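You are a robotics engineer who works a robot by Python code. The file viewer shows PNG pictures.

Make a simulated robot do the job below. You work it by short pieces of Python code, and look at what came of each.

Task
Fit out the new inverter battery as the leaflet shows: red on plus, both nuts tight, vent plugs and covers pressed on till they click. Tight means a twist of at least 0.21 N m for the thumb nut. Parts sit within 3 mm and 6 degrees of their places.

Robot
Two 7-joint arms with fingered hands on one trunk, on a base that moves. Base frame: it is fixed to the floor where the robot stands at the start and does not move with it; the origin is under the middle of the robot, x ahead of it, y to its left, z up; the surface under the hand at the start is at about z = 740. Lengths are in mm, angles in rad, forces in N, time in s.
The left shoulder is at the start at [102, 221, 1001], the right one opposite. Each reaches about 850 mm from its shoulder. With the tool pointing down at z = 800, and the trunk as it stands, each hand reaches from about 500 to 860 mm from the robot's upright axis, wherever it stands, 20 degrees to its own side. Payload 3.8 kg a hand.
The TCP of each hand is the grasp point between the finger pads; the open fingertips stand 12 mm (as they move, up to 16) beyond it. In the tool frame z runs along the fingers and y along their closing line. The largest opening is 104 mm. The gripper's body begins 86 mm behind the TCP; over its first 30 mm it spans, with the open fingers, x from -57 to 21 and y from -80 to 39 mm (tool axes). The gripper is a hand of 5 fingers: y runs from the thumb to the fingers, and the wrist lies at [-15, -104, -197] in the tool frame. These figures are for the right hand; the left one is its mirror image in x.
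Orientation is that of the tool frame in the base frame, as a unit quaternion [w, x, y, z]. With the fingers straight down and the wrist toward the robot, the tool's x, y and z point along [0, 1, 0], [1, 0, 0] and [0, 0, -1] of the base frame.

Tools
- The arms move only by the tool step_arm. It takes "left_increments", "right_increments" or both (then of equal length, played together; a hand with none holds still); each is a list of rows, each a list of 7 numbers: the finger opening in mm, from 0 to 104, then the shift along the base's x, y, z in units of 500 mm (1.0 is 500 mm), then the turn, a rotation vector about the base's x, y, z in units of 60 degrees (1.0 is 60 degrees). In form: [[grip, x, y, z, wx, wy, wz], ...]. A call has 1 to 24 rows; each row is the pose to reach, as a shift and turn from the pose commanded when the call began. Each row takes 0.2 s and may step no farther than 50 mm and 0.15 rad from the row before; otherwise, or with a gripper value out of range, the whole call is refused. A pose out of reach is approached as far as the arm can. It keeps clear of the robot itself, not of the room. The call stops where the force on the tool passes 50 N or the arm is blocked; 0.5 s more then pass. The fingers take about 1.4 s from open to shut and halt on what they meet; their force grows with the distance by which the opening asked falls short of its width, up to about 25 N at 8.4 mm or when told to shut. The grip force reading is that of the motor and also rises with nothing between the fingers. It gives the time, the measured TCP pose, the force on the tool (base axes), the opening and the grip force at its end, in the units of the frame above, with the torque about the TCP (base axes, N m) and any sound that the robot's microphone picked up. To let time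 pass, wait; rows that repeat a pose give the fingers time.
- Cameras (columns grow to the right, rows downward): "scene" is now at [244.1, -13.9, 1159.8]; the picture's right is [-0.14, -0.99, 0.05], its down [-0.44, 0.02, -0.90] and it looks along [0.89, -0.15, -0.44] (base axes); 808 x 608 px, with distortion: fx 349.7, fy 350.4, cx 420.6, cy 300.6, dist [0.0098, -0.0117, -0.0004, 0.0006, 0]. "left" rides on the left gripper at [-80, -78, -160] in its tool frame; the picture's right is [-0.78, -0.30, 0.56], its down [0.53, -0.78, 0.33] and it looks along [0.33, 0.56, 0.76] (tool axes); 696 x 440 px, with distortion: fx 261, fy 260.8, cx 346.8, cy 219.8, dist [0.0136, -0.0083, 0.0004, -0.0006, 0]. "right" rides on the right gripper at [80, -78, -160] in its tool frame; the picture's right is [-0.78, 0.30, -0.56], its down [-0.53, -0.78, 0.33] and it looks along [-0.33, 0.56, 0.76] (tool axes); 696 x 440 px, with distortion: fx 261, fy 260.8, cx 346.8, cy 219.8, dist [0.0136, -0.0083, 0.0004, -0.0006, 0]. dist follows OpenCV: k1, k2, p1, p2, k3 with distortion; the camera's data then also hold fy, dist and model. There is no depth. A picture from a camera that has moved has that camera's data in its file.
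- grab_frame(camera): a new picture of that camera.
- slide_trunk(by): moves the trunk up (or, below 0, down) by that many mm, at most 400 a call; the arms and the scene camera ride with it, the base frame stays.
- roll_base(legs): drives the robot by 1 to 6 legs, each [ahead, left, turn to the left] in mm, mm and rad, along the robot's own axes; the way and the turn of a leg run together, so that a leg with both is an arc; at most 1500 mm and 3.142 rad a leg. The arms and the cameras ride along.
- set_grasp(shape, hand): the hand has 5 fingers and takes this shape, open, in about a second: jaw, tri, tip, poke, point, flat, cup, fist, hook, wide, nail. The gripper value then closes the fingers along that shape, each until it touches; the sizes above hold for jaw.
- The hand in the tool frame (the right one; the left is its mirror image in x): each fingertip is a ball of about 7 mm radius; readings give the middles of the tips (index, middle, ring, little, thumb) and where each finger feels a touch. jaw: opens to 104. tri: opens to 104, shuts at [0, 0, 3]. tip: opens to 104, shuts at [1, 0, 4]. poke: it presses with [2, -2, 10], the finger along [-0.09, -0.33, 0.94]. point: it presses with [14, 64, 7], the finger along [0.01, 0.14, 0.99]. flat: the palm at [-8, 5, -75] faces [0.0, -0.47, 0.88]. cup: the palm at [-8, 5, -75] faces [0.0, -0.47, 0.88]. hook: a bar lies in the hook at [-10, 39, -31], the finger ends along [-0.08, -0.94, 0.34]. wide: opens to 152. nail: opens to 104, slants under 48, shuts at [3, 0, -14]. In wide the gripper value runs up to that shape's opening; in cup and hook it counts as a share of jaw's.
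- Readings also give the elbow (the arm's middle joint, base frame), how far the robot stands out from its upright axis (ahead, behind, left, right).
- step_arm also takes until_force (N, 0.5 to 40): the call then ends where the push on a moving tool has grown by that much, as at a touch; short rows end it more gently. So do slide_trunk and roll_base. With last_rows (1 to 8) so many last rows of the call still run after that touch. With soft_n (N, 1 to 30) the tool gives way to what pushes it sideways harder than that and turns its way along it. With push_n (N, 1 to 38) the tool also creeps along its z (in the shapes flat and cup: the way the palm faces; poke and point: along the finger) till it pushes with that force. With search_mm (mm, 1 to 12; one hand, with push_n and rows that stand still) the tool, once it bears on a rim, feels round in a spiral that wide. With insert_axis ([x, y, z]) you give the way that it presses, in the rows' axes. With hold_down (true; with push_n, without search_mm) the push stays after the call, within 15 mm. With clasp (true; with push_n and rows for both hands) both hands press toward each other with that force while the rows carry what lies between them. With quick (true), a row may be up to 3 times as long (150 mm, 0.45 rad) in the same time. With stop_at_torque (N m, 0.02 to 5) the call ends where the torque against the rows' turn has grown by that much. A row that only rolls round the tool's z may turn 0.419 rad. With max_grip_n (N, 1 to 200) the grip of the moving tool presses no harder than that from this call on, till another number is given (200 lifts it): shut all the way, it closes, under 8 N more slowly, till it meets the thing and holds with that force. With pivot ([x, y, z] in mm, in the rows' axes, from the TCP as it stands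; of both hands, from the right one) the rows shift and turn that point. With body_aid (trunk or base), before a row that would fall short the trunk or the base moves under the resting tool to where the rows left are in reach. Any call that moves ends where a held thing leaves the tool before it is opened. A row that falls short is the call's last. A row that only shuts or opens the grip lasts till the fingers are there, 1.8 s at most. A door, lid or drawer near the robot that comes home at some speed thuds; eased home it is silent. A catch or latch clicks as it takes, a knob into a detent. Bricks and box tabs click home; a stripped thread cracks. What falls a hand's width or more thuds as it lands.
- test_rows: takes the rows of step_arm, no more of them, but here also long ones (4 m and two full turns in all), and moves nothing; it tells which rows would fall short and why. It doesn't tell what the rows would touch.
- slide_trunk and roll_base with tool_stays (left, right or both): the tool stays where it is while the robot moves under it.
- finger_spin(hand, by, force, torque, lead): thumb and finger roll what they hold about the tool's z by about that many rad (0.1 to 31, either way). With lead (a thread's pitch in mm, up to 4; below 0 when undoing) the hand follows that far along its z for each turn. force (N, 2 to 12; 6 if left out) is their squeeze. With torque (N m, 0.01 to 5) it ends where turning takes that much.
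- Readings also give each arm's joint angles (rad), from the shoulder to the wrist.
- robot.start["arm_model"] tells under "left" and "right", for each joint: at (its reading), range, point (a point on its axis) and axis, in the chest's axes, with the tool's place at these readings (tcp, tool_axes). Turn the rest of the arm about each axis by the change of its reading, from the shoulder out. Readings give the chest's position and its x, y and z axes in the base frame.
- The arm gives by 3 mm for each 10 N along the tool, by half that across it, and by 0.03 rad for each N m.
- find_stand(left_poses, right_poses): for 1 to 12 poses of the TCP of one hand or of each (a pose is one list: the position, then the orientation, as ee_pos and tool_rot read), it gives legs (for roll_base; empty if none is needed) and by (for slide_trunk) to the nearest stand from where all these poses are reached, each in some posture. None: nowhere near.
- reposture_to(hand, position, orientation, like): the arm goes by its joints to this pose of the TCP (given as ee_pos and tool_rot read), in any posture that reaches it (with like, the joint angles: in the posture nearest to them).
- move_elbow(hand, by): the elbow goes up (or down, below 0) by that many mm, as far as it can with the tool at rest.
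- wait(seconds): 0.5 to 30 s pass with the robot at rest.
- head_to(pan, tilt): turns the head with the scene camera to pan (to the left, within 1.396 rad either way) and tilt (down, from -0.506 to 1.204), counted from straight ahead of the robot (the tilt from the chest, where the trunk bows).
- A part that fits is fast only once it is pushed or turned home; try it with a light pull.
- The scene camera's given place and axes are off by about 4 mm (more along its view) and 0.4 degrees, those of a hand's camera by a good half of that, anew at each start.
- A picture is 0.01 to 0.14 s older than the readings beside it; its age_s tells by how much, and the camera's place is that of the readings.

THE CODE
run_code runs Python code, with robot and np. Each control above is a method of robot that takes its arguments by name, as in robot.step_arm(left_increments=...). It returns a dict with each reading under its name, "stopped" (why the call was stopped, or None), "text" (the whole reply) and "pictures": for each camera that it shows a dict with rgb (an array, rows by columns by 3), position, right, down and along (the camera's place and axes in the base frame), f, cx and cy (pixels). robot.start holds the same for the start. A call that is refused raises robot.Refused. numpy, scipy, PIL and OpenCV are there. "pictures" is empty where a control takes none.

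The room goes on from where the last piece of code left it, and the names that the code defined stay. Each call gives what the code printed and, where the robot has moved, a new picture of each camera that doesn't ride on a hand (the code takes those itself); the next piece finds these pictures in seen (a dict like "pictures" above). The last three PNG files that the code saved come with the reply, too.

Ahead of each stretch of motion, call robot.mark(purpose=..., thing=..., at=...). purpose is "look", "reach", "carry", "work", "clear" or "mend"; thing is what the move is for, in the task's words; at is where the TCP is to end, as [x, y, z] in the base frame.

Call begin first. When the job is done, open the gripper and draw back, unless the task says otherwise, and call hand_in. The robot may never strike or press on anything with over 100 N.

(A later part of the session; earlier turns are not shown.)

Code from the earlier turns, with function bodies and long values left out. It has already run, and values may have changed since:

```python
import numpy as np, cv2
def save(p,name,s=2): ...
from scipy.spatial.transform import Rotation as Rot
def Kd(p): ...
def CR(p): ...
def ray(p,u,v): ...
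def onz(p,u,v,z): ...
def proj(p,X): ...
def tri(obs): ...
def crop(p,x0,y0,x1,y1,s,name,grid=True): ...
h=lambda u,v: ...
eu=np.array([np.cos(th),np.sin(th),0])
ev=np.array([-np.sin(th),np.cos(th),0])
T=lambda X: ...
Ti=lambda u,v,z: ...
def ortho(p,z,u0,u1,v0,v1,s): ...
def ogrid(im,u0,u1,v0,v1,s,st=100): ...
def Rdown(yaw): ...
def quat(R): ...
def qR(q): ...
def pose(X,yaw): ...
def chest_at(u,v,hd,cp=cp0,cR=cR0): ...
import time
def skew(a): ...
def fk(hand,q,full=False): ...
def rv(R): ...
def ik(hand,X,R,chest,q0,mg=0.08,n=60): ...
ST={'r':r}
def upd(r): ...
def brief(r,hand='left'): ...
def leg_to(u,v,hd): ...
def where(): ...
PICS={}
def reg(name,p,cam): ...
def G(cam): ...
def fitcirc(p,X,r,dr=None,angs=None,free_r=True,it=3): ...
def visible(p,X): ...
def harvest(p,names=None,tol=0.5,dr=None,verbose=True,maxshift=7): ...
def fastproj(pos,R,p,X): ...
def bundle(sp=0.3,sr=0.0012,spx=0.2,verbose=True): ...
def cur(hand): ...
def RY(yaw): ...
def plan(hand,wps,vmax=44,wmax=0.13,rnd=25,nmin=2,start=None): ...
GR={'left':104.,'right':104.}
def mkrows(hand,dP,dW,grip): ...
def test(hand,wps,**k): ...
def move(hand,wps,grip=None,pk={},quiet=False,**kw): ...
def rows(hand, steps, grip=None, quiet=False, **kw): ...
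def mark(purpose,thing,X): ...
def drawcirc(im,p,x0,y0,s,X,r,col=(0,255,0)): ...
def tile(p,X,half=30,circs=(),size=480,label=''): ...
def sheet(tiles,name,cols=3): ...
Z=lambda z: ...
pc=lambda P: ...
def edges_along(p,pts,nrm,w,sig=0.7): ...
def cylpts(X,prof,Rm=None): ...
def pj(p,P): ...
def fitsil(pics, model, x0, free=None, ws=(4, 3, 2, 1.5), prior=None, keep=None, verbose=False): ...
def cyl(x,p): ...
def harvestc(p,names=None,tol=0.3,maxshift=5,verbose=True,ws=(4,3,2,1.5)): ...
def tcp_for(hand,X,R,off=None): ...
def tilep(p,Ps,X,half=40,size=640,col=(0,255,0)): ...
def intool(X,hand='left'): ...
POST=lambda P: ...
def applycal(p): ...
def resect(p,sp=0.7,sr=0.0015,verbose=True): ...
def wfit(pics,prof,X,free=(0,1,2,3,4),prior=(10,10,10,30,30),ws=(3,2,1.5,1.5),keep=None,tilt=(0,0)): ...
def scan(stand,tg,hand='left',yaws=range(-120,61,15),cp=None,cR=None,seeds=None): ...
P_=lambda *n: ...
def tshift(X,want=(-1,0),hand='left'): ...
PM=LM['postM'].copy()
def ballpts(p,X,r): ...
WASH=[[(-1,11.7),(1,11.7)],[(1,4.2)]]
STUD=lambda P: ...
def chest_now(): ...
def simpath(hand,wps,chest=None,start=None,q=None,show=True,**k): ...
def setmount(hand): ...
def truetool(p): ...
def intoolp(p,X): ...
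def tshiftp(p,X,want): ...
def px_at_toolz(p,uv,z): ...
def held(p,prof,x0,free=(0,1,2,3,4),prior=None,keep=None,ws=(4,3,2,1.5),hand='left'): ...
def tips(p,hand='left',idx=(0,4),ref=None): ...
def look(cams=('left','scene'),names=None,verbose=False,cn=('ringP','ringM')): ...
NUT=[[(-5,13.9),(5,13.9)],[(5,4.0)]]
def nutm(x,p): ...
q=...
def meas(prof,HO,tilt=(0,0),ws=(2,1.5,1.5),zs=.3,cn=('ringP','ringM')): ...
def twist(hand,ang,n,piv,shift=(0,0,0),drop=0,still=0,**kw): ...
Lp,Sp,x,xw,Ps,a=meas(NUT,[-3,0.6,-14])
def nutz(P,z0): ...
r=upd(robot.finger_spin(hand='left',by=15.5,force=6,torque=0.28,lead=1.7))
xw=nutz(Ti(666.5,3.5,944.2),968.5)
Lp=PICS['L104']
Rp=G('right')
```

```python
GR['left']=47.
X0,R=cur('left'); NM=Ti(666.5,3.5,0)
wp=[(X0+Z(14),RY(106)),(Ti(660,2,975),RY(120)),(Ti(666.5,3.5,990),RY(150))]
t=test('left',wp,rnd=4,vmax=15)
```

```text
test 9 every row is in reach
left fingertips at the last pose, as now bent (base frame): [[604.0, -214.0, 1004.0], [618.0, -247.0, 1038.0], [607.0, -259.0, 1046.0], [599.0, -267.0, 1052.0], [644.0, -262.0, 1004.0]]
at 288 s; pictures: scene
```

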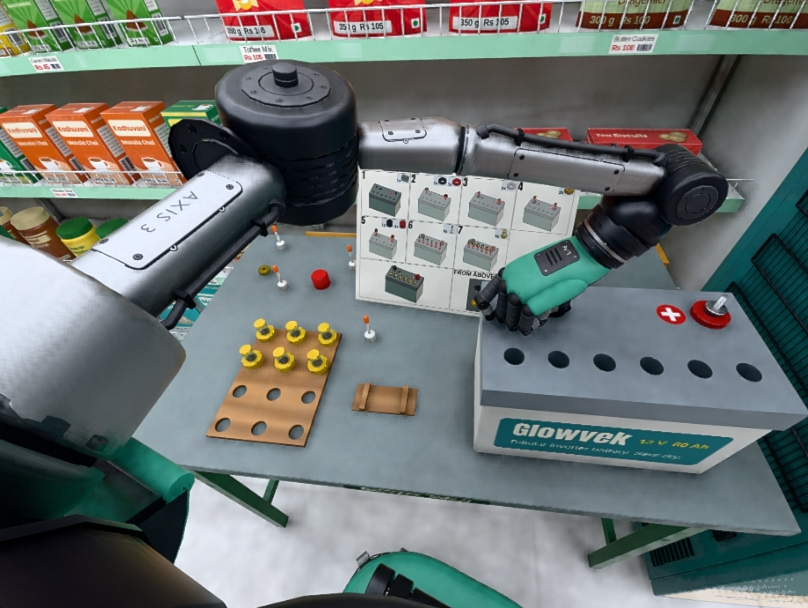

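```python
mark("mend","thumb nut",Ti(666.5,3.5,985))
wp=[(X0+Z(14),RY(106)),(Ti(660,2,972),RY(120)),(Ti(666.5,3.5,985),RY(150)),(Ti(666.5,3.5,985),RY(230)),(Ti(666.5,3.5,985),RY(290))]
r=move('left',wp,pk=dict(rnd=4,vmax=15,wmax=0.143))
Lp,Sp=look(('left','scene'))
xw,q,Ps=wfit([Lp,Sp],NUT[0],Ti(666.5,3.5,970),free=(0,1,2),prior=(.3,.3,10,1,1),ws=(3,2,1.5,1.5)); print('nut',xw,q)
sheet([tilep(p,Ps+STUD(PM),PM+Z(22),30,640) for p in (Lp,Sp)]+[tilep(p,[],PM+Z(22),30,640) for p in (Lp,Sp)],'a.png',2)
```

```text
Traceback (most recent call last):
  File "code91", line 4, in <module>
    r=move('left',wp,pk=dict(rnd=4,vmax=15,wmax=0.143))
  File "code13", line 41, in move
    r=upd(robot.step_arm(**{hand+'_increments':rows},**kw)); bp=a[-1]; bw=Rot.from_rotvec(b[-1])
          ~~~~~~~~~~~~~~^^^^^^^^^^^^^^^^^^^^^^^^^^^^^^^^^^
Refused: row 10 steps farther than a row can; nothing moved
at 291 s; pictures: scene
```

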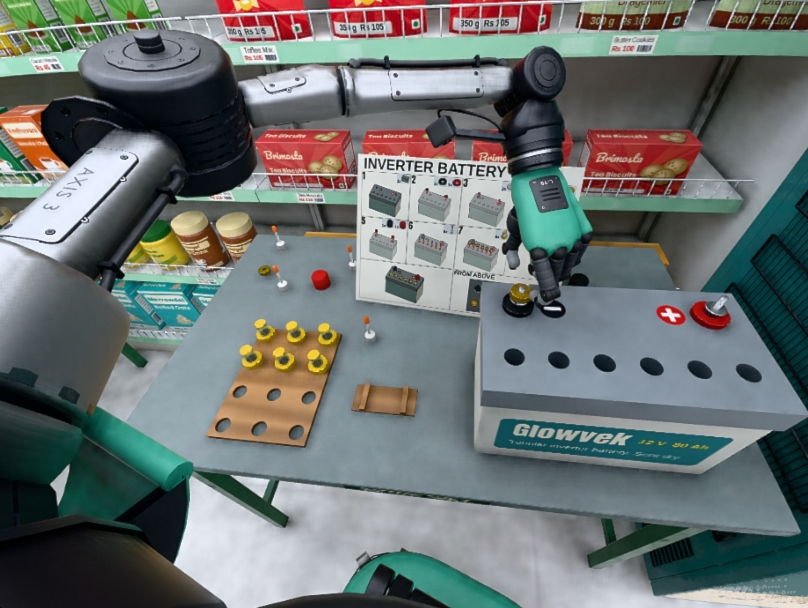

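```python
brief(ST['r'])
Lp,Sp=look(('left','scene'))
xw,q,Ps=wfit([Lp,Sp],NUT[0],Ti(666.5,3.5,970),free=(0,1,2),prior=(3,3,10,1,1),ws=(3,2,1.5,1.5)); print('nut',xw,q)
def nutstud(x,p): return [cylpts(Ti(x[0],x[1],x[2]),[(-x[3]/2,x[4]),(x[3]/2,x[4])])]
print(fitsil([Lp,Sp,PICS['L104']],nutstud,[666.5,3.5,970,10,13.9],ws=(2,1.5,1.5)))
WS=[cylpts(Ti(666.5,3.5,960.7),WASH[0])]
sheet([tilep(p,Ps+WS,PM+Z(22),30,640) for p in (Lp,Sp)]+[tilep(p,[],PM+Z(22),30,640) for p in (Lp,Sp)],'a.png',2)
```

```text
t=291.2 left T=[665.99   3.26 985.5 ] yaw=-159.8 tilt=0.3 F=[ 0.17 -0.15  0.2 ] M=[0.0, 0.01, 0.01] open=47.0 gf=0.1 elbow=[ 604.23  309.88 1211.7 ] q=[1.847, 0.478, -1.799, 1.323, 2.393, -1.538, -1.703] stopped=None ["left joints allow a turn about the tool's z of: [1.571, -1.571]", 'stops so far: 1']
nut [666.37   3.91 970.28   0.     0.  ] [(96, 0.31), (53, 0.3)]
(array([666.41,   3.88, 969.7 ,  11.04,  13.79]), [(97, 0.32), (57, 0.33), (100, 0.32)])
at 291 s; pictures: a.png
```

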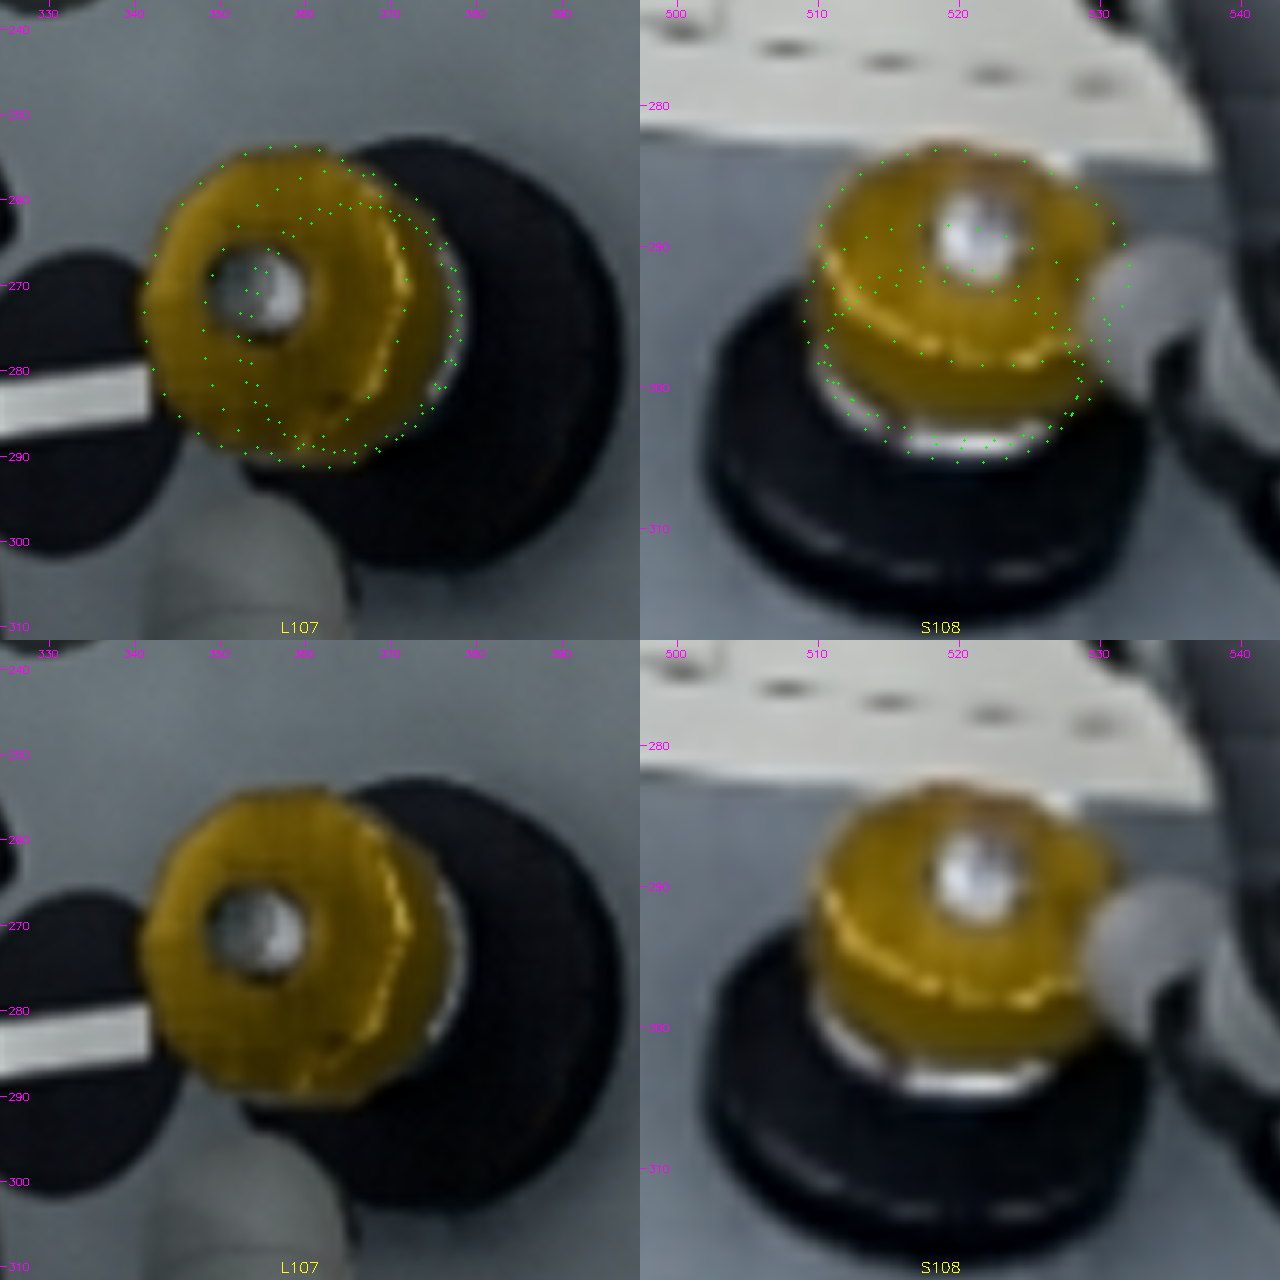

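```python
NM=Ti(666.4,3.8,0); NO=np.array([-2.8,0.3,0])
R=RY(-20); X=NM+Z(956)-R@NO
wp=[(NM+Z(985),RY(-90)),(X+Z(24),RY(-30)),(X,R)]
t=test('left',wp,rnd=4,vmax=15,wmax=0.143)
if 'every row' in t['text']:
    r=move('left',wp,grip=38,pk=dict(rnd=4,vmax=15,wmax=0.143))
    Lp,Sp=look(('left','scene')); print(intoolp(Lp,NM+Z(970)),r['left_fingertips'])
    sheet([tilep(p,[cylpts(NM+Z(970),NUT[0])],PM+Z(22),30,640) for p in (Lp,Sp)],'a.png',2)
```

```text
test 19 every row is in reach
left fingertips at the last pose, as now bent (base frame): [[646.0, -256.0, 970.0], [628.0, -226.0, 1004.0], [636.0, -212.0, 1011.0], [642.0, -203.0, 1018.0], [600.0, -215.0, 970.0]]
t=295.5 left T=[666.8    6.15 955.6 ] yaw=-20.6 tilt=0.2 F=[ 0.05 -0.41  0.  ] M=[0.01, 0.02, -0.04] open=37.2 gf=0.1 elbow=[ 576.16  364.84 1279.3 ] q=[2.197, 0.625, -2.142, 2.155, 1.08, -1.086, 1.642] stopped=None ["left joints allow a turn about the tool's z of: [4.014, -1.92]", 'stops so far: 1']
[ -3.49   0.9  -13.1 ] [[-2.4, 25.4, -12.4], [9.0, -3.2, -46.9], [24.5, -7.0, -55.3], [36.4, -7.8, -61.3], [-1.7, -26.9, -14.2]]
at 295 s; pictures: scene, a.png
```

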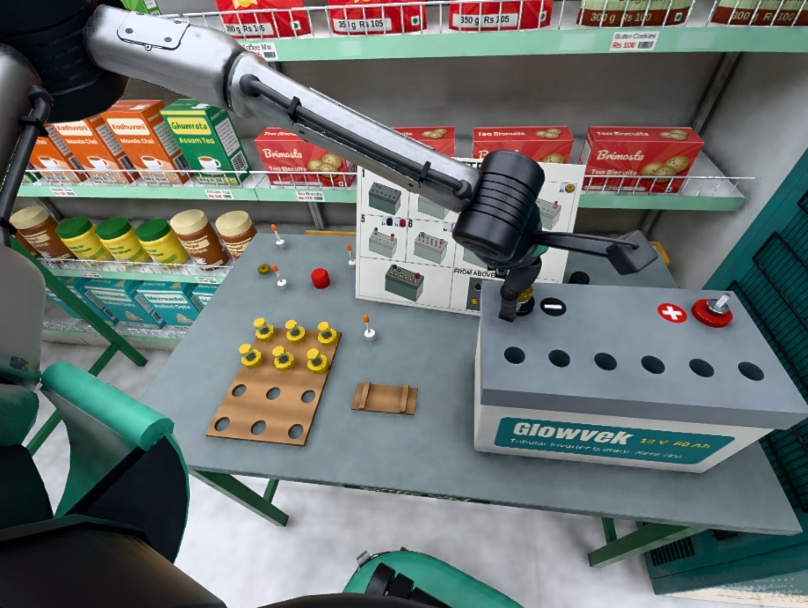

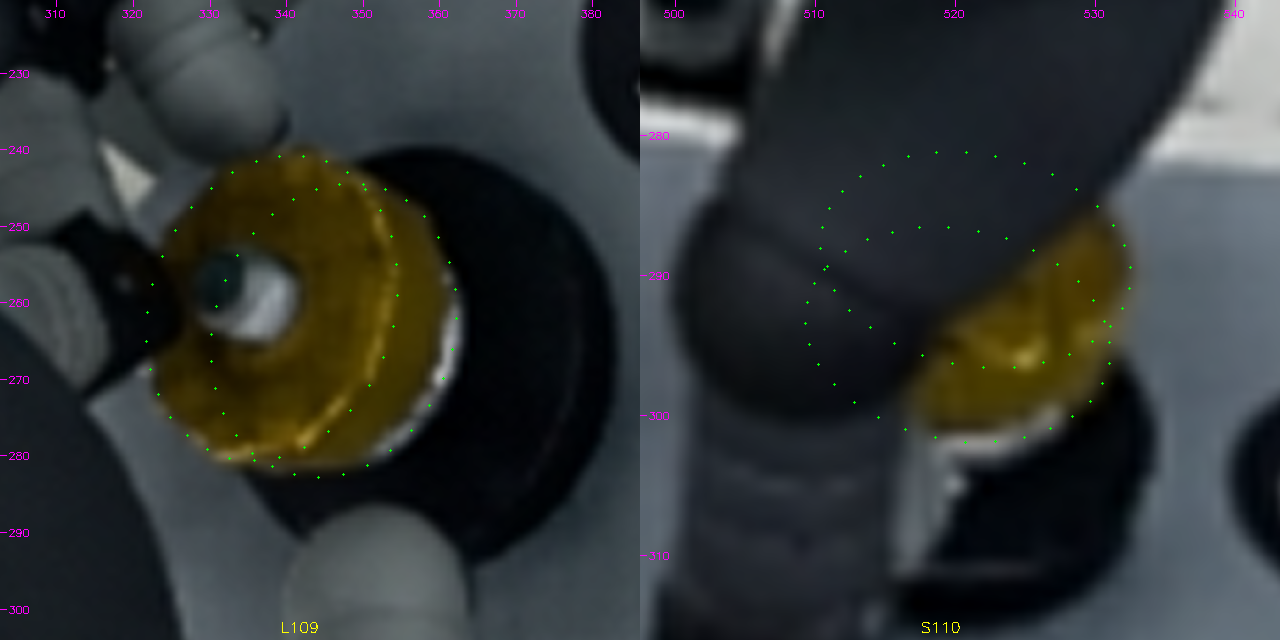

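```python
mark("work","thumb nut",cur('left')[0])
e=tshiftp(Lp,NM+Z(971),(-2.8,0))
r=rows('left',[(e[0],e[1],0.3)],grip=0,max_grip_n=18); print(r['left_fingertips'])
La=G('left')
r=twist('left',0.6,12,(-2.8,0,0),stop_at_torque=0.26)
Lp=G('left')
sheet([tilep(p,[],PM+Z(22),30,640) for p in (La,Lp)],'a.png',2)
```

```text
t=296.1 left T=[667.73   4.58 955.8 ] yaw=-20.0 tilt=0.0 F=[ 0.57 -0.1   1.4 ] M=[0.03, 0.02, 0.02] open=29.3 gf=0.8 elbow=[ 574.75  359.9  1282.4 ] q=[2.196, 0.618, -2.136, 2.15, 1.084, -1.093, 1.649] stopped=None ["left joints allow a turn about the tool's z of: [4.014, -1.92]", 'stops so far: 1']
    left_touch [[0.1, 13.9, -12.2], None, None, None, [-2.5, -14.3, -14.4]]
[[-1.6, 19.7, -13.7], [9.0, -3.2, -46.9], [24.5, -7.0, -55.3], [36.4, -7.8, -61.3], [-1.0, -21.4, -13.4]]
t=300.4 left T=[670.72   6.27 955.9 ] yaw=-54.2 tilt=0.3 F=[ 0.83 -0.21  1.8 ] M=[0.0, 0.0, 0.26] open=20.3 gf=18.3 elbow=[ 564.05  402.41 1270.5 ] q=[2.189, 0.775, -2.185, 2.107, 1.239, -0.686, 0.878] stopped=None ["left joints allow a turn about the tool's z of: [3.316, -2.443]", 'stops so far: 1']
    left_touch [[-4.7, 13.2, -14.5], None, None, None, [-3.3, -14.1, -15.9]]
at 300 s; pictures: scene, a.png
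```

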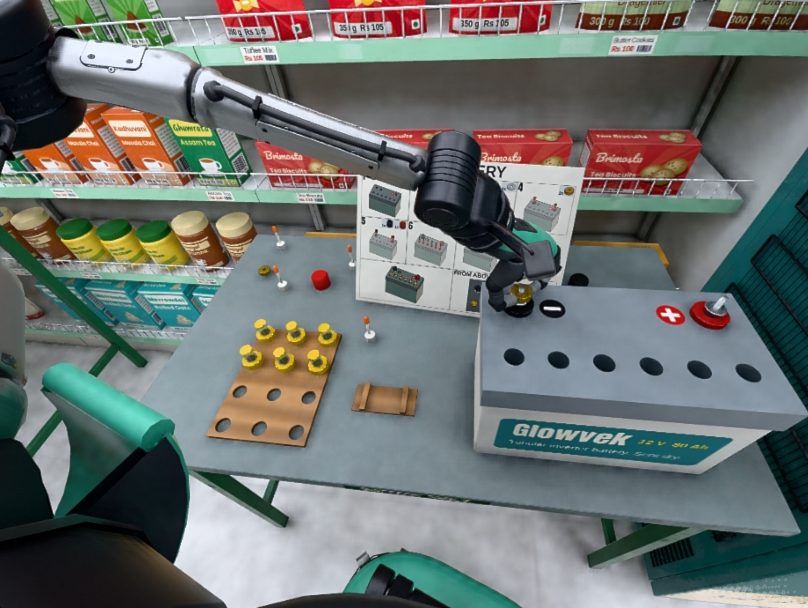

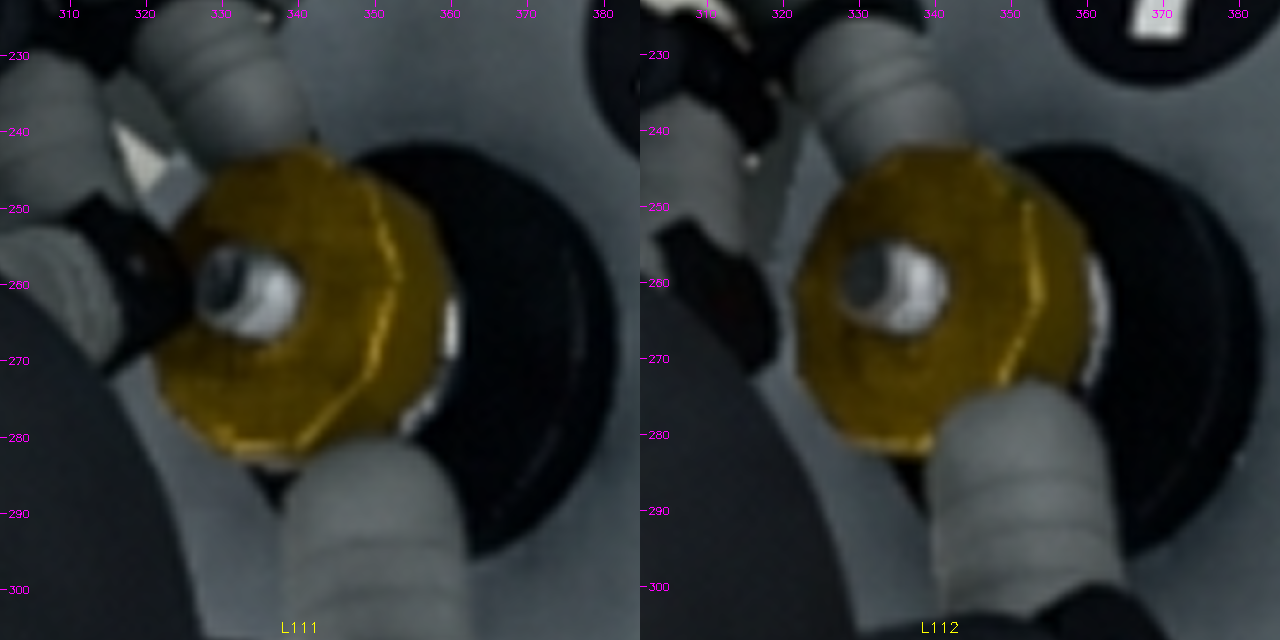

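```python
harvest(Lp,dr=3.5,tol=.25); harvestc(Lp,['ringM'],tol=.22,ws=(2.5,1.5,1.5)); resect(Lp)
def zon(p,uv,A=None):
    A=NM if A is None else A
    zs=np.arange(940,1000,.05); e=np.linalg.norm(pj(p,A[None]*[1,1,0]+zs[:,None]*[0,0,1])-uv,axis=1); return round(zs[e.argmin()],1),round(e.min(),2)
print('L112 stud top',zon(Lp,(331.3,259.3)),'hole',zon(Lp,(337.2,261)))
print('L102 stud top',zon(PICS['L102'],(332.6,259.6)),'hole',zon(PICS['L102'],(336.8,260.3)))
print('L100 top',zon(PICS['L100'],(336.3,261)))
print('L107 stud top',zon(PICS['L107'],(352.3,270.3)),'hole',zon(PICS['L107'],(356.3,271.2)))
x,q=fitsil(P_('L90','S91','S66','S85'),lambda x,p:[cylpts(Ti(x[0],x[1],x[2]),[(-1,x[3]),(1,x[3])])],[666.4,3.8,960.7,11.8],ws=(1.5,1.5,1)); print('washer',x,q)
x,q=fitsil(P_('L6','L4','L25','S24'),lambda x,p:[cylpts(Ti(x[0],x[1],x[2]),[(0,x[3]),(x[4],x[3])])],[924.4,559.2,740,13.8,10],ws=(2,1.5,1)); print('nut2',x,q)
sheet([tile(PICS[n],Ti(924.4,559.2,745),22,size=480) for n in ('L6','L25','L27')]+[tile(PICS['S1'],Ti(558.4,554.8,745),22,size=480),tile(PICS['S0'],Ti(558.4,554.8,745),22,size=480),tile(PICS['L44'],PM+Z(20),35,size=480)],'a.png')
```

```text
L112 h1:[-0.1 -0.8] r12.3 e0.05; h2:[-0.  -0.4] r12.3 e0.04; h3:[ 0.  -0.1] r12.2 e0.06; h4:[0.1 0.2] r12.2 e0.06; h5:[0.2 0.6] r12.2 e0.08; minus:[-0.5 -0.5] r16.8 e0.04; plus:[-0.3  0.2] r16.6 e0.13
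L112 ringM:[ 0.6 -1.1] e0.18
resect L112 8 [-0.94  0.59 -0.84] [ 0.03  0.13 -0.04] rms 0.31
L112 stud top (np.float64(981.8), np.float64(0.31)) hole (np.float64(975.2), np.float64(0.7))
L102 stud top (np.float64(981.6), np.float64(0.71)) hole (np.float64(977.1), np.float64(0.07))
L100 top (np.float64(980.8), np.float64(0.21))
L107 stud top (np.float64(980.3), np.float64(0.12)) hole (np.float64(974.7), np.float64(0.33))
washer [666.82   4.13 961.16  11.97] [(66, 0.21), (41, 0.28), (39, 0.19), (40, 0.19)]
nut2 [924.25 558.82 740.87  14.37   8.45] [(60, 0.15), (55, 0.1), (67, 0.3), (33, 0.25)]
at 300 s; pictures: a.png
```

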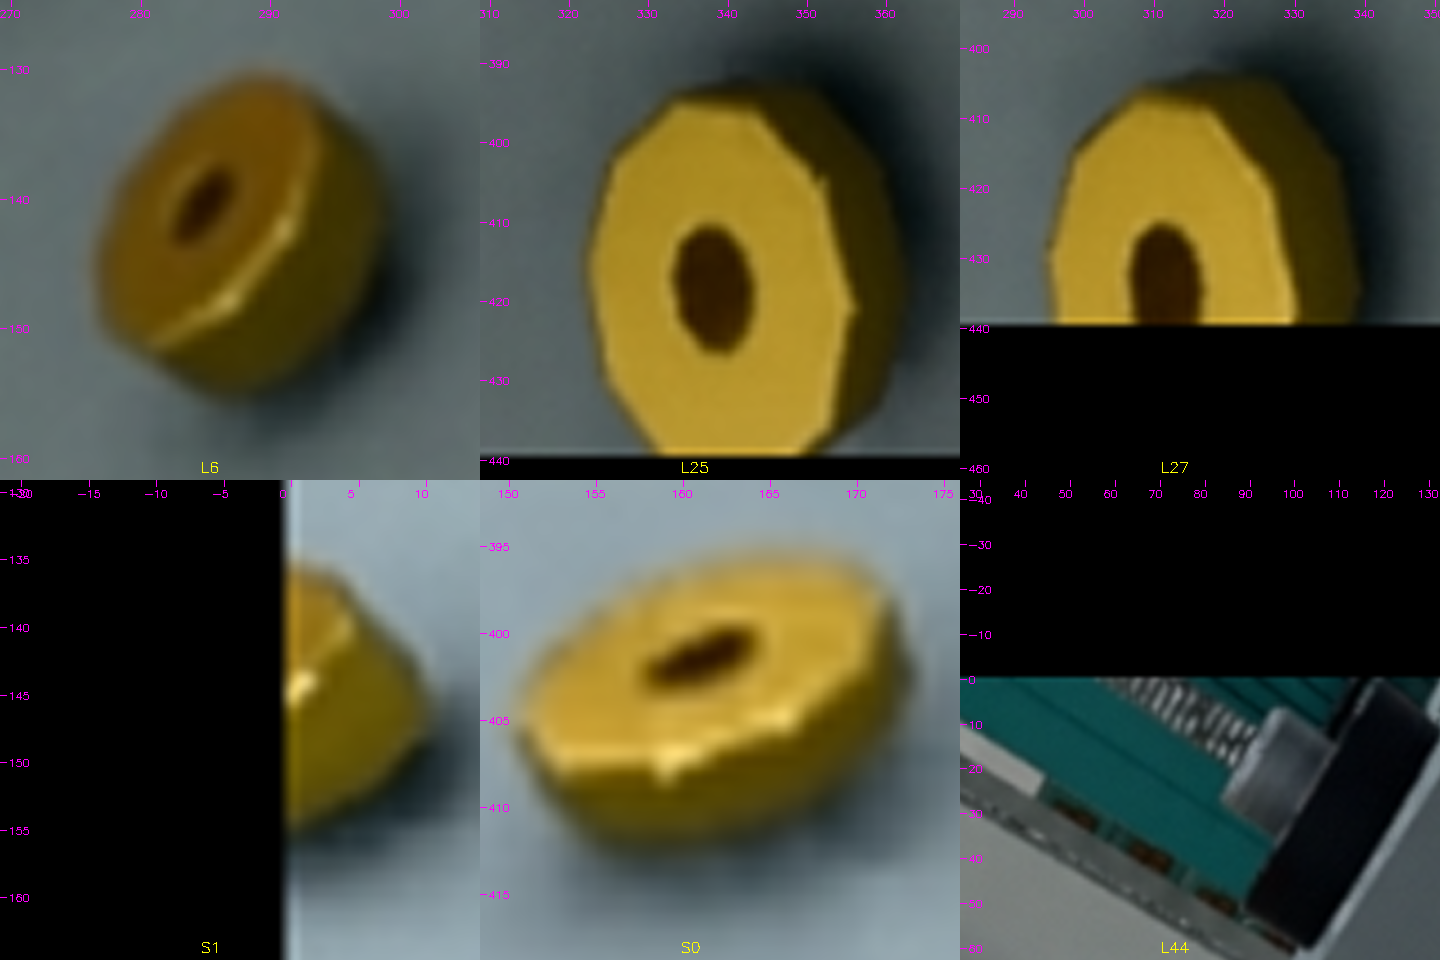

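```python
def deca(X,R_,ang,zs):
    a=ang+np.arange(10)*np.pi/5; V=np.stack([np.cos(a),np.sin(a),0*a],1)*R_
    return np.vstack([X+V+Z(z) for z in zs])
def best_deca(p,X,R_,hh,keep=None,free=(0,1,3,4,5),prior=None,top=True):
    out=[]
    for a in np.arange(0,36,6):
        model=lambda x,p:[deca(Ti(*x[:3]),x[3],np.radians(x[5]),[0,x[4]])]+([deca(Ti(*x[:3]),x[3]-.3,np.radians(x[5]),[x[4]]),cylpts(Ti(*x[:3]),[(x[4],3.9)])] if top else [])
        x,q=fitsil(p,model,np.r_[T(X),R_,hh,a],free=list(free),ws=(2.5,1.5,1.5,1),keep=keep,prior=prior); out.append((np.mean([k[1] for k in q if k[1]]),x,q,model))
    out.sort(key=lambda o:o[0]); return out[0][1],out[0][2],out[0][3]
tl=[]
for n,X in [('L25',Ti(925,558,740)),('L6',Ti(924.4,559.2,740)),('L84',Ti(558.7,555,740))]:
    p=PICS[n]; x,q,m=best_deca([p],X,14.3,10,keep=lambda p,m,pts,P:pts[:,1]<436); print(n,x,q); tl.append(tilep(p,[np.repeat(a,2,0) for a in m(x,p)],Ti(*x[:3])+Z(5),22,480))
for n in ['L107','L109','L112']:
    p=PICS[n]; x,q,m=best_deca([p],NM+Z(965),14.3,10,free=(0,1,2,4,5),prior=[.2,.2,10,1,10,100]); print(n,x,q); tl.append(tilep(p,[np.repeat(a,2,0) for a in m(x,p)]+[cylpts(Ti(666.8,4.1,961.2),[(1,12),(-1,12)])],Ti(*x[:3])+Z(5),22,480))
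sheet(tl,'a.png')
```

```text
L25 [922.25 558.31 740.    14.4    9.02  25.42] [(77, 0.14), (70, 0.19), (23, 0.24)]
L6 [925.93 559.22 740.    14.92   8.7   -6.7 ] [(62, 0.1), (50, 0.13), (24, 0.11)]
L84 [559.15 555.29 740.    14.93   8.21  14.15] [(100, 0.1), (90, 0.11), (23, 0.38)]
L107 [666.39   3.81 963.81  14.3   12.21  17.26] [(98, 0.22), (78, 0.21), (21, 0.28)]
L109 [666.42   3.43 964.43  14.3   11.58  24.55] [(92, 0.2), (78, 0.18), (22, 0.31)]
L112 [666.42   3.6  963.63  14.3   12.19  15.96] [(94, 0.21), (86, 0.22), (24, 0.22)]
at 300 s; pictures: a.png
```

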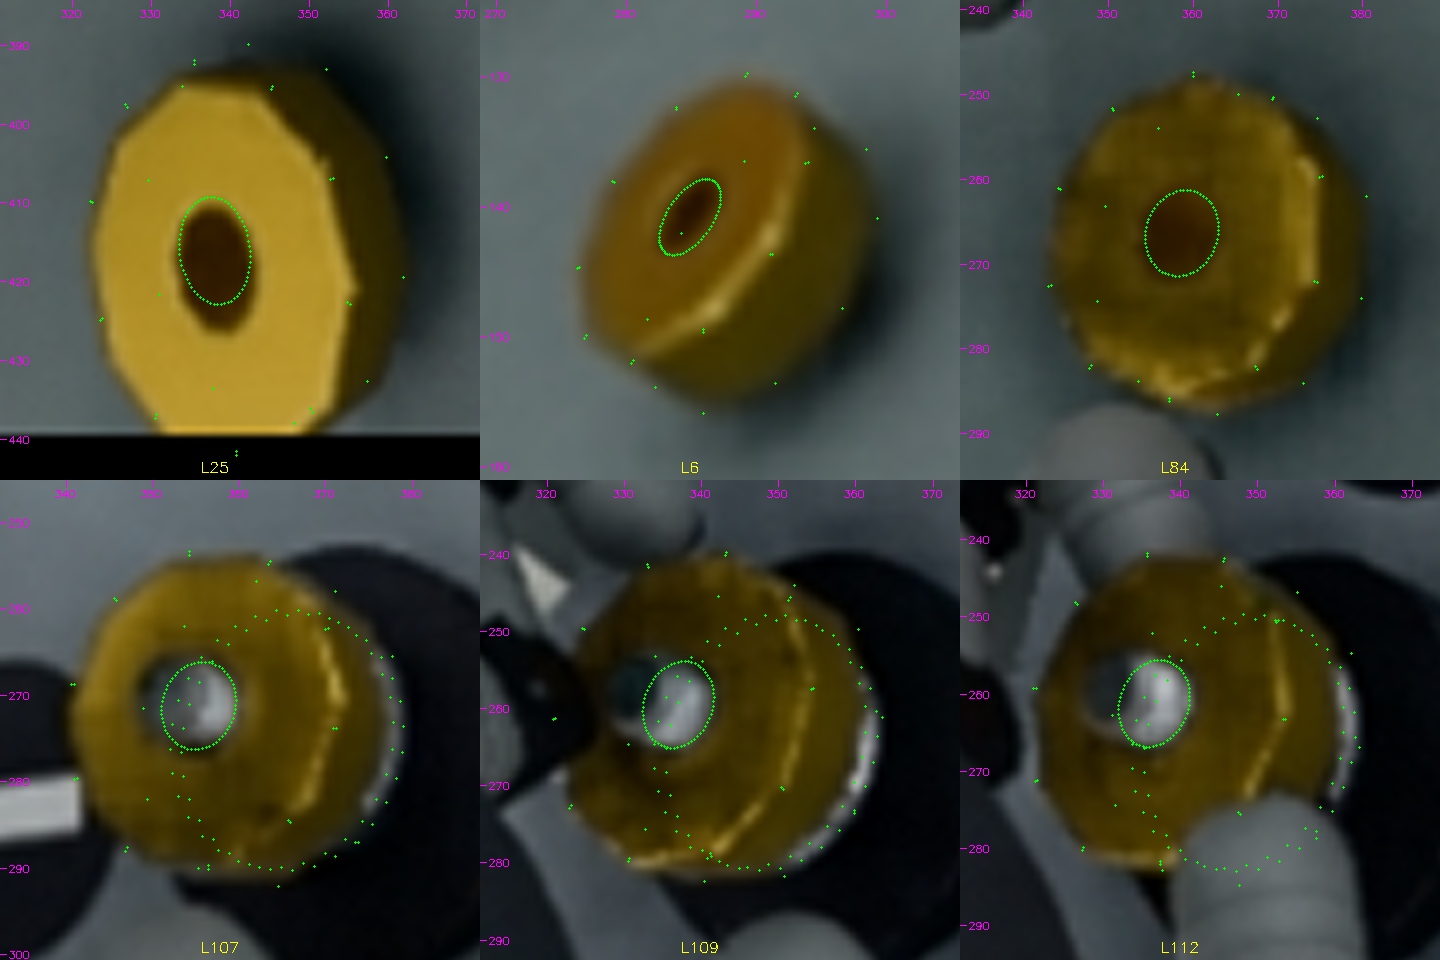

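```python
def mdl(x,p):
    Rm=Rot.from_rotvec(eu*np.radians(x[5])+ev*np.radians(x[6])).as_matrix(); C=Ti(*x[:3])
    top=deca(np.zeros(3),x[3],np.radians(x[4]),[0])@Rm.T+C
    return [top]
best=[]
for a in np.arange(0,36,6):
    x,q=fitsil(P_('L104','L107','S108','L109','L111'),mdl,[666.4,3.7,975.8,14.2,a,0,0],ws=(1.5,1.5,1,1)); best.append((np.mean([k[1] for k in q]),x,q))
best.sort(key=lambda o:o[0]); x=best[0][1]; print(best[0][1:],best[1][1:])
sheet([tilep(p,[np.repeat(mdl(x,p)[0],2,0)],PM+Z(28),24,480,col=(255,0,255)) for p in P_('L104','L107','S108','L109','L111','S110')],'a.png')
Sp=G('scene'); sheet([tile(p,PM+Z(22),28,size=640) for p in (PICS['S108'],PICS['S103'],)],'b.png')
```

```text
(array([666.71,   3.56, 975.17,  14.47,  24.64,  -0.46,  -0.47]), [(95, 0.15), (85, 0.24), (50, 0.14), (85, 0.17), (90, 0.22)]) (array([666.72,   3.57, 975.2 ,  14.48,  -6.21,  -0.91,  -0.4 ]), [(98, 0.15), (88, 0.2), (48, 0.2), (92, 0.17), (89, 0.22)])
at 300 s; pictures: a.png, b.png
```

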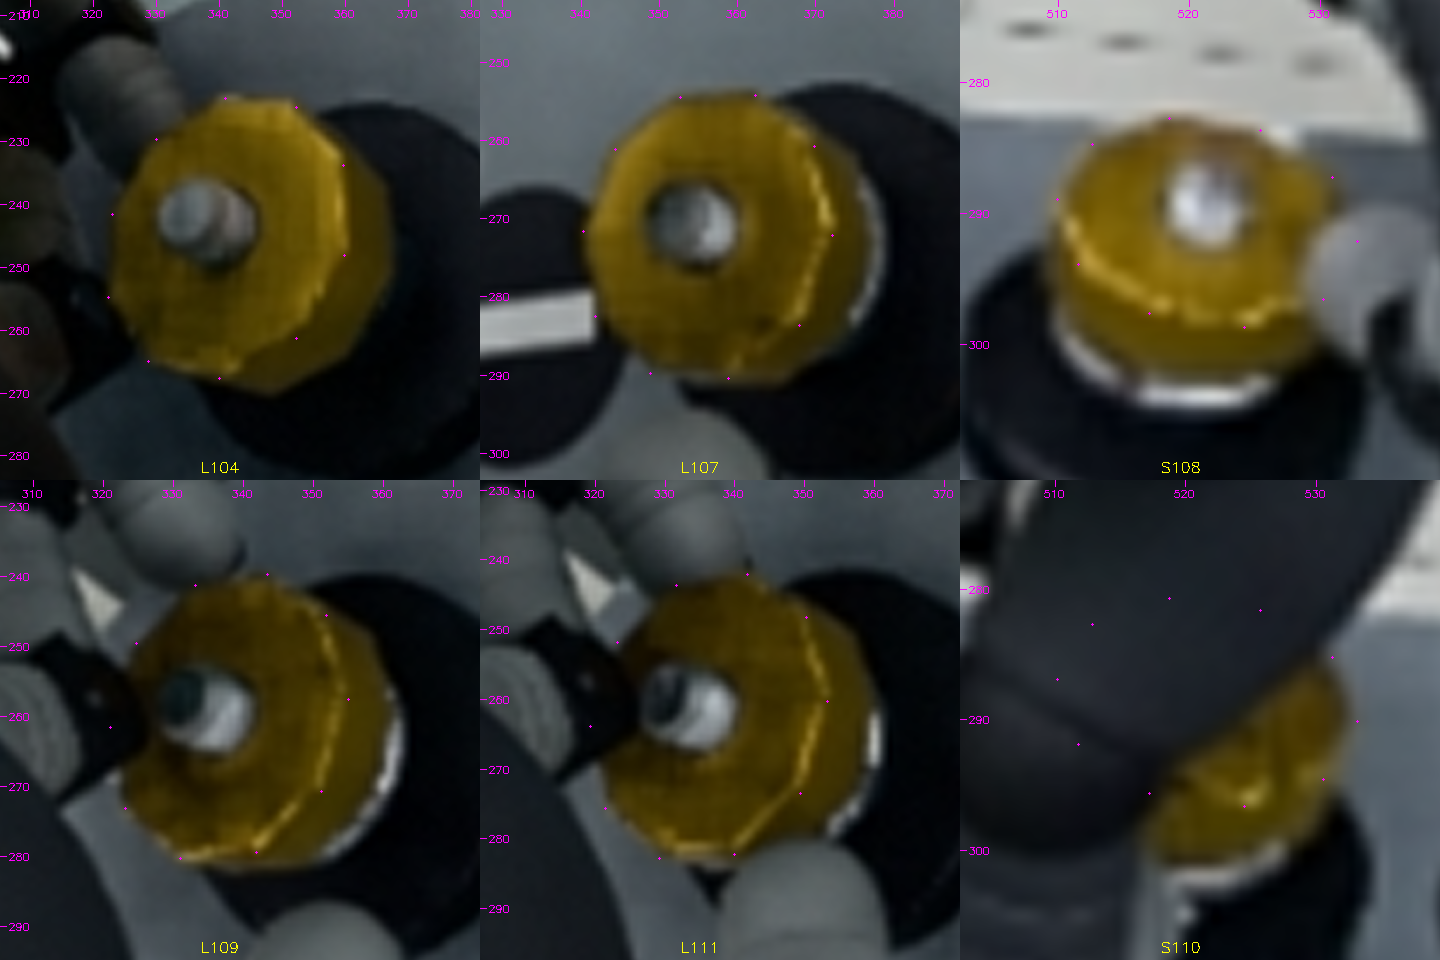

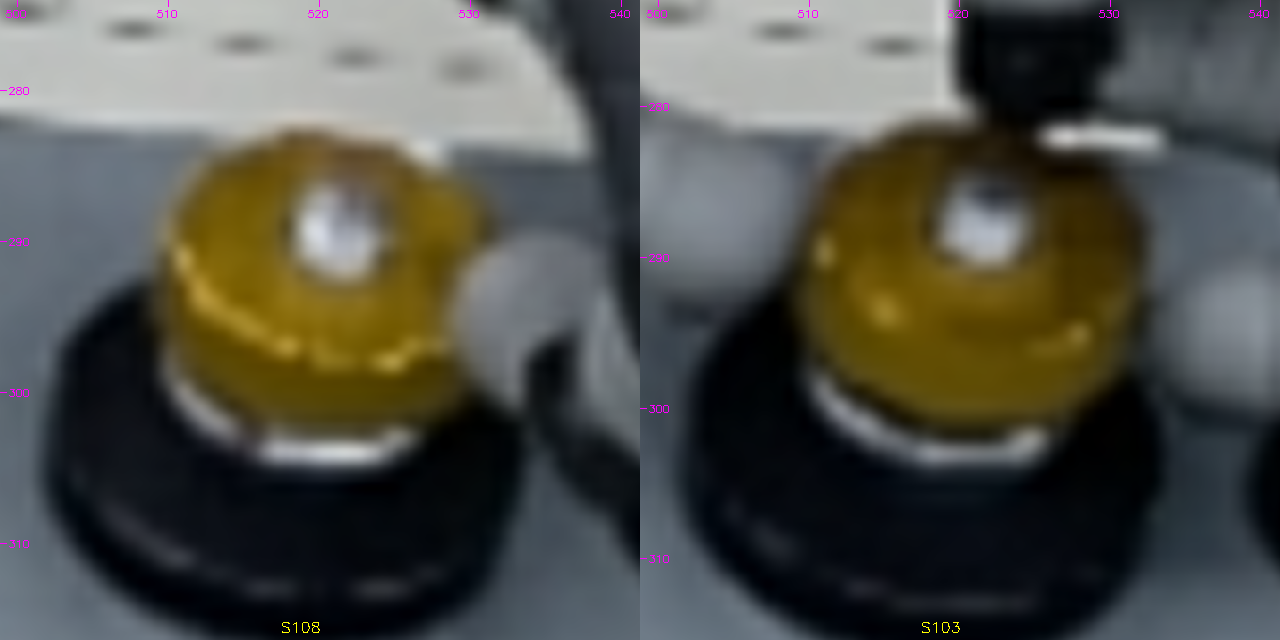

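```python
def holefit(names,X):
    x,q=fitsil(P_(*names),lambda x,p:[cylpts(Ti(*x[:3]),[(0,x[3])])],np.r_[T(X),3.9],ws=(2,1.5,1.5,1)); return x,q
for z in (750,753):
    print('nut1',holefit(['L84','S5','S0','S16','L0','R0'],Ti(558,554.3,z)))
    print('nut2',holefit(['L6','L4','L25','L8','L13'],Ti(922,557,z)))
print(T(tri([(PICS['L6'],284.9,140.7),(PICS['L25'],338.2,418.5),(PICS['L27'],311.5,434)])[0]))
print(T(tri([(PICS['L84'],358.2,266.6),(PICS['S0'],161,401.3),(PICS['S5'],172.6,423.5)])[0]))
```

```text
nut1 (array([557.86, 553.78, 752.63,   3.88]), [(20, 0.32), (24, 0.11), (24, 0.12), (24, 0.06), (24, 0.11), (24, 0.11)])
nut2 (array([920.6 , 556.77, 751.97,   4.37]), [(21, 0.45), (18, 0.34), (34, 0.11), (5, 0.37), (19, 0.21)])
nut1 (array([557.86, 553.83, 752.59,   3.88]), [(20, 0.33), (24, 0.09), (24, 0.12), (24, 0.05), (24, 0.12), (24, 0.11)])
nut2 (array([921.31, 558.17, 751.81,   3.44]), [(24, 0.12), (24, 0.07), (19, 0.31), (9, 0.26), (23, 0.47)])
[921.42 558.25 751.28]
[558.15 554.31 752.23]
at 300 s; pictures: none, as the robot has not moved
```

```python
r=rows('left',[(0,0,0)]*3,grip=0,max_grip_n=25)
La=G('left')
r=twist('left',0.24,6,(-2.8,0,0),stop_at_torque=0.09)
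ms=[r['left_wrist_torque'][2]]
r=upd(robot.wait(seconds=0.5)); brief(r); print(r['left_fingertips'])
Lp=G('left')
sheet([tilep(p,[],PM+Z(22),30,640) for p in (La,Lp)],'a.png',2)
```

```text
t=301.0 left T=[670.48   6.07 956.  ] yaw=-54.2 tilt=0.2 F=[-1.22 -1.01  0.8 ] M=[-0.01, -0.04, 0.26] open=20.1 gf=24.6 elbow=[ 564.05  402.41 1270.5 ] q=[2.189, 0.775, -2.185, 2.107, 1.243, -0.686, 0.876] stopped=None ["left joints allow a turn about the tool's z of: [3.316, -2.443]", 'stops so far: 1']
    left_touch [[-3.2, 13.0, -14.2], None, None, None, [-4.4, -14.2, -15.5]]
t=302.7 left T=[670.87   5.9  956.2 ] yaw=-63.3 tilt=0.3 F=[-1.52  0.59  0.4 ] M=[-0.05, -0.05, 0.33] open=19.5 gf=25.0 elbow=[ 565.05  409.23 1265.2 ] q=[2.175, 0.796, -2.18, 2.065, 1.408, -0.613, 0.569] stopped=stopped in row 5 (left hand): the torque grew by the amount asked; the commanded pose is now the measured one ["left joints allow a turn about the tool's z of: [3.142, -2.618]", 'stops so far: 1', 'stopped in row 5 (left hand): the torque grew by the amount asked; the commanded pose is now the measured one']
    left_touch [[-3.3, 12.8, -13.4], None, None, None, [-3.1, -13.9, -15.8]]
t=303.2 left T=[670.87   5.9  956.2 ] yaw=-63.3 tilt=0.3 F=[-2.23 -0.33  0.9 ] M=[-0.05, -0.04, 0.32] open=19.5 gf=24.7 elbow=[ 565.05  409.23 1265.2 ] q=[2.175, 0.796, -2.18, 2.065, 1.408, -0.613, 0.569] stopped=None ['stops so far: 1']
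    left_touch [[-3.0, 13.5, -14.2], None, None, None, [-3.3, -14.3, -15.1]]
[[-2.9, 16.6, -13.8], [8.7, -1.8, -58.8], [24.1, -3.9, -64.9], [37.3, -4.3, -70.5], [-4.2, -17.7, -14.7]]
at 303 s; pictures: scene, a.png
```

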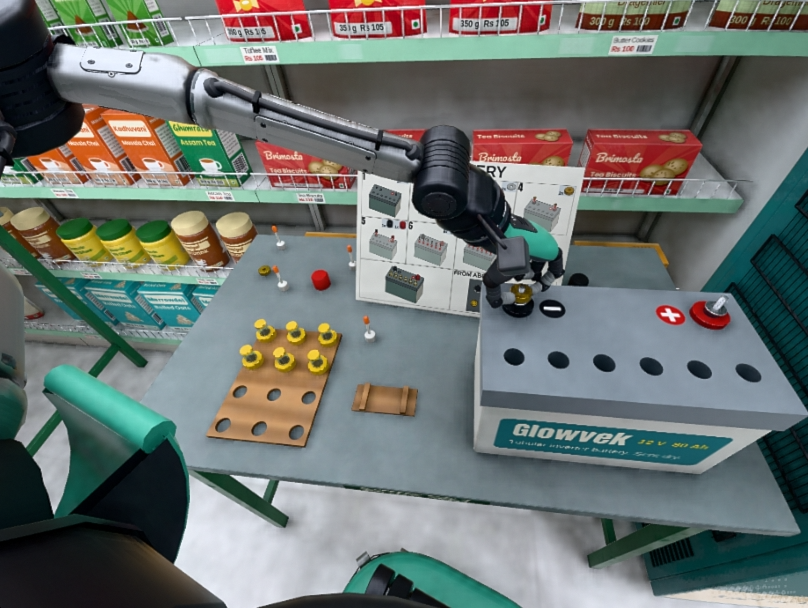

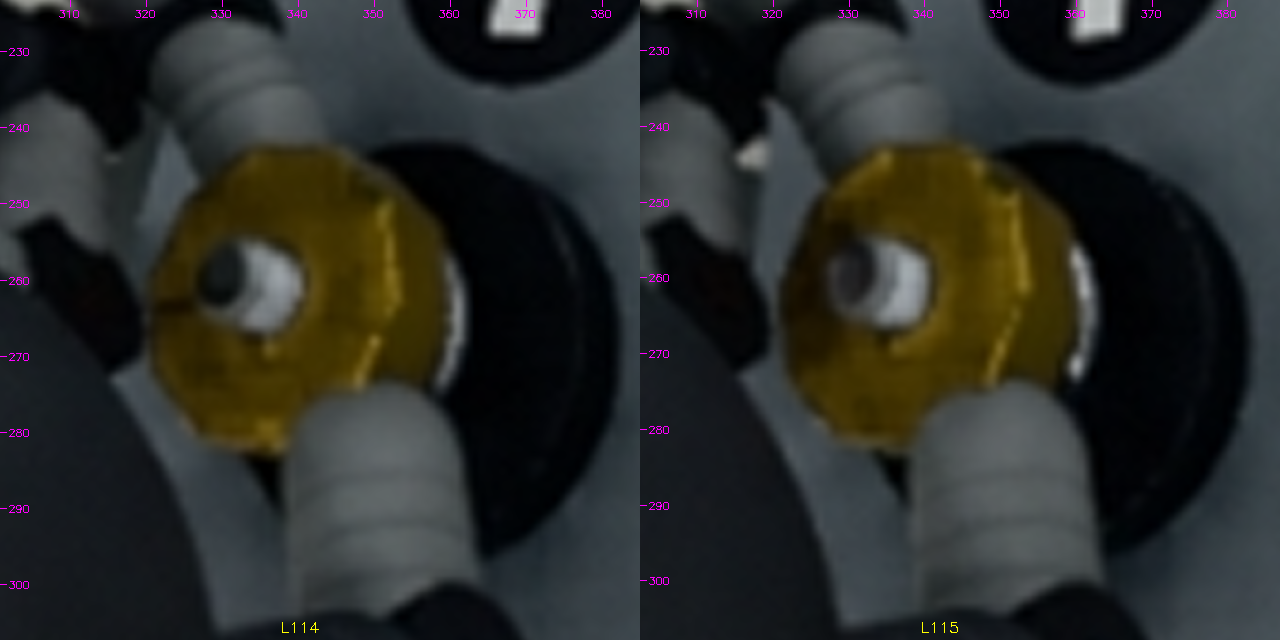

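```python
mark("clear","thumb nut",cur('left')[0]+Z(50))
r=rows('left',[(0,0,0)],grip=38,quiet=True)
r=rows('left',[(0,0,10),(0,0,32),(0,0,50)])
def flo(x,p): return [cylpts(Ti(x[0],x[1],740),[(0,x[2]),(x[3],x[2])]),cylpts(Ti(x[0],x[1],740),[(x[4]-x[6],x[5]),(x[4]-1.5,x[5]),(x[4],x[5]-1.5)])]
FL={}
for k,g,names in [('f4',(950,342),['L25','L27','L4','L0']),('f2',(866,490),['L6','L4','L8','S24','L0']),('f3',(1013,552),['L6','L4','L8','S24','L0']),('f1',(742,257),['L44','S24','S66','L0','L3','R0']),('f6',(754,-26.5),['L104','L3']),('f5',(767.5,-192.5),['L3','R3'])]:
    x,q=fitsil(P_(*names),flo,[*g,9.5,14,65,4,14],ws=(5,3,2,1.5),prior=[100,100,2,2,3,1,2]); print(k,x,q); FL[k]=x
sheet([tilep(PICS[n],flo(FL[k],None),Ti(*FL[k][:2],770),50,480) for k,n in [('f4','L27'),('f2','L6'),('f3','L6'),('f1','L44'),('f6','L104'),('f5','L3')]],'a.png')
```

```text
t=305.8 left T=[ 668.28    5.65 1006.2 ] yaw=-63.9 tilt=0.4 F=[-0.65  0.29  0.6 ] M=[0.0, 0.03, 0.01] open=37.5 gf=0.0 elbow=[ 556.17  417.48 1278.3 ] q=[2.239, 0.829, -2.1, 2.065, 1.574, -0.709, 0.454] stopped=None ["left joints allow a turn about the tool's z of: [3.142, -2.967]", 'stops so far: 1']
f4 [953.11 341.93   9.75  13.05  64.57   4.29  13.67] [(77, 0.6), (59, 0.64), (82, 0.3), (85, 0.23), (49, 0.57), (20, 0.55), (23, 0.58), (24, 0.28)]
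f2 [873.48 491.42  10.43  13.65  66.12   4.81  14.67] [(63, 0.22), (49, 0.18), (54, 0.14), (39, 0.07), (60, 0.73), (46, 0.67), (29, 0.34), (24, 0.39), (24, 0.23), (24, 0.13)]
f3 [1019.86  554.27   10.39   13.65   66.27    5.05   14.32] [(45, 0.15), (35, 0.16), (41, 0.12), (30, 0.1), (45, 0.52), (35, 0.69), (26, 0.47), (24, 0.28), (24, 0.15), (24, 0.11)]
f1 [744.58 256.45   9.87  15.73  64.69   4.91  11.78] [(82, 0.41), (46, 0.36), (33, 0.31), (24, 0.33), (31, 0.27), (24, 0.28), (30, 0.19), (24, 0.16), (26, 0.32), (24, 0.16), (26, 0.44), (24, 0.29)]
f6 [753.75 -26.69  10.04  19.77  65.72   4.73  13.81] [(57, 0.22), (31, 0.11), (30, 0.31), (24, 0.17)]
f5 [ 767.36 -193.02   10.13   14.65   65.25    4.11   13.9 ] [(27, 0.14), (24, 0.09), (16, 0.51), (24, 0.2)]
at 306 s; pictures: scene, a.png
```

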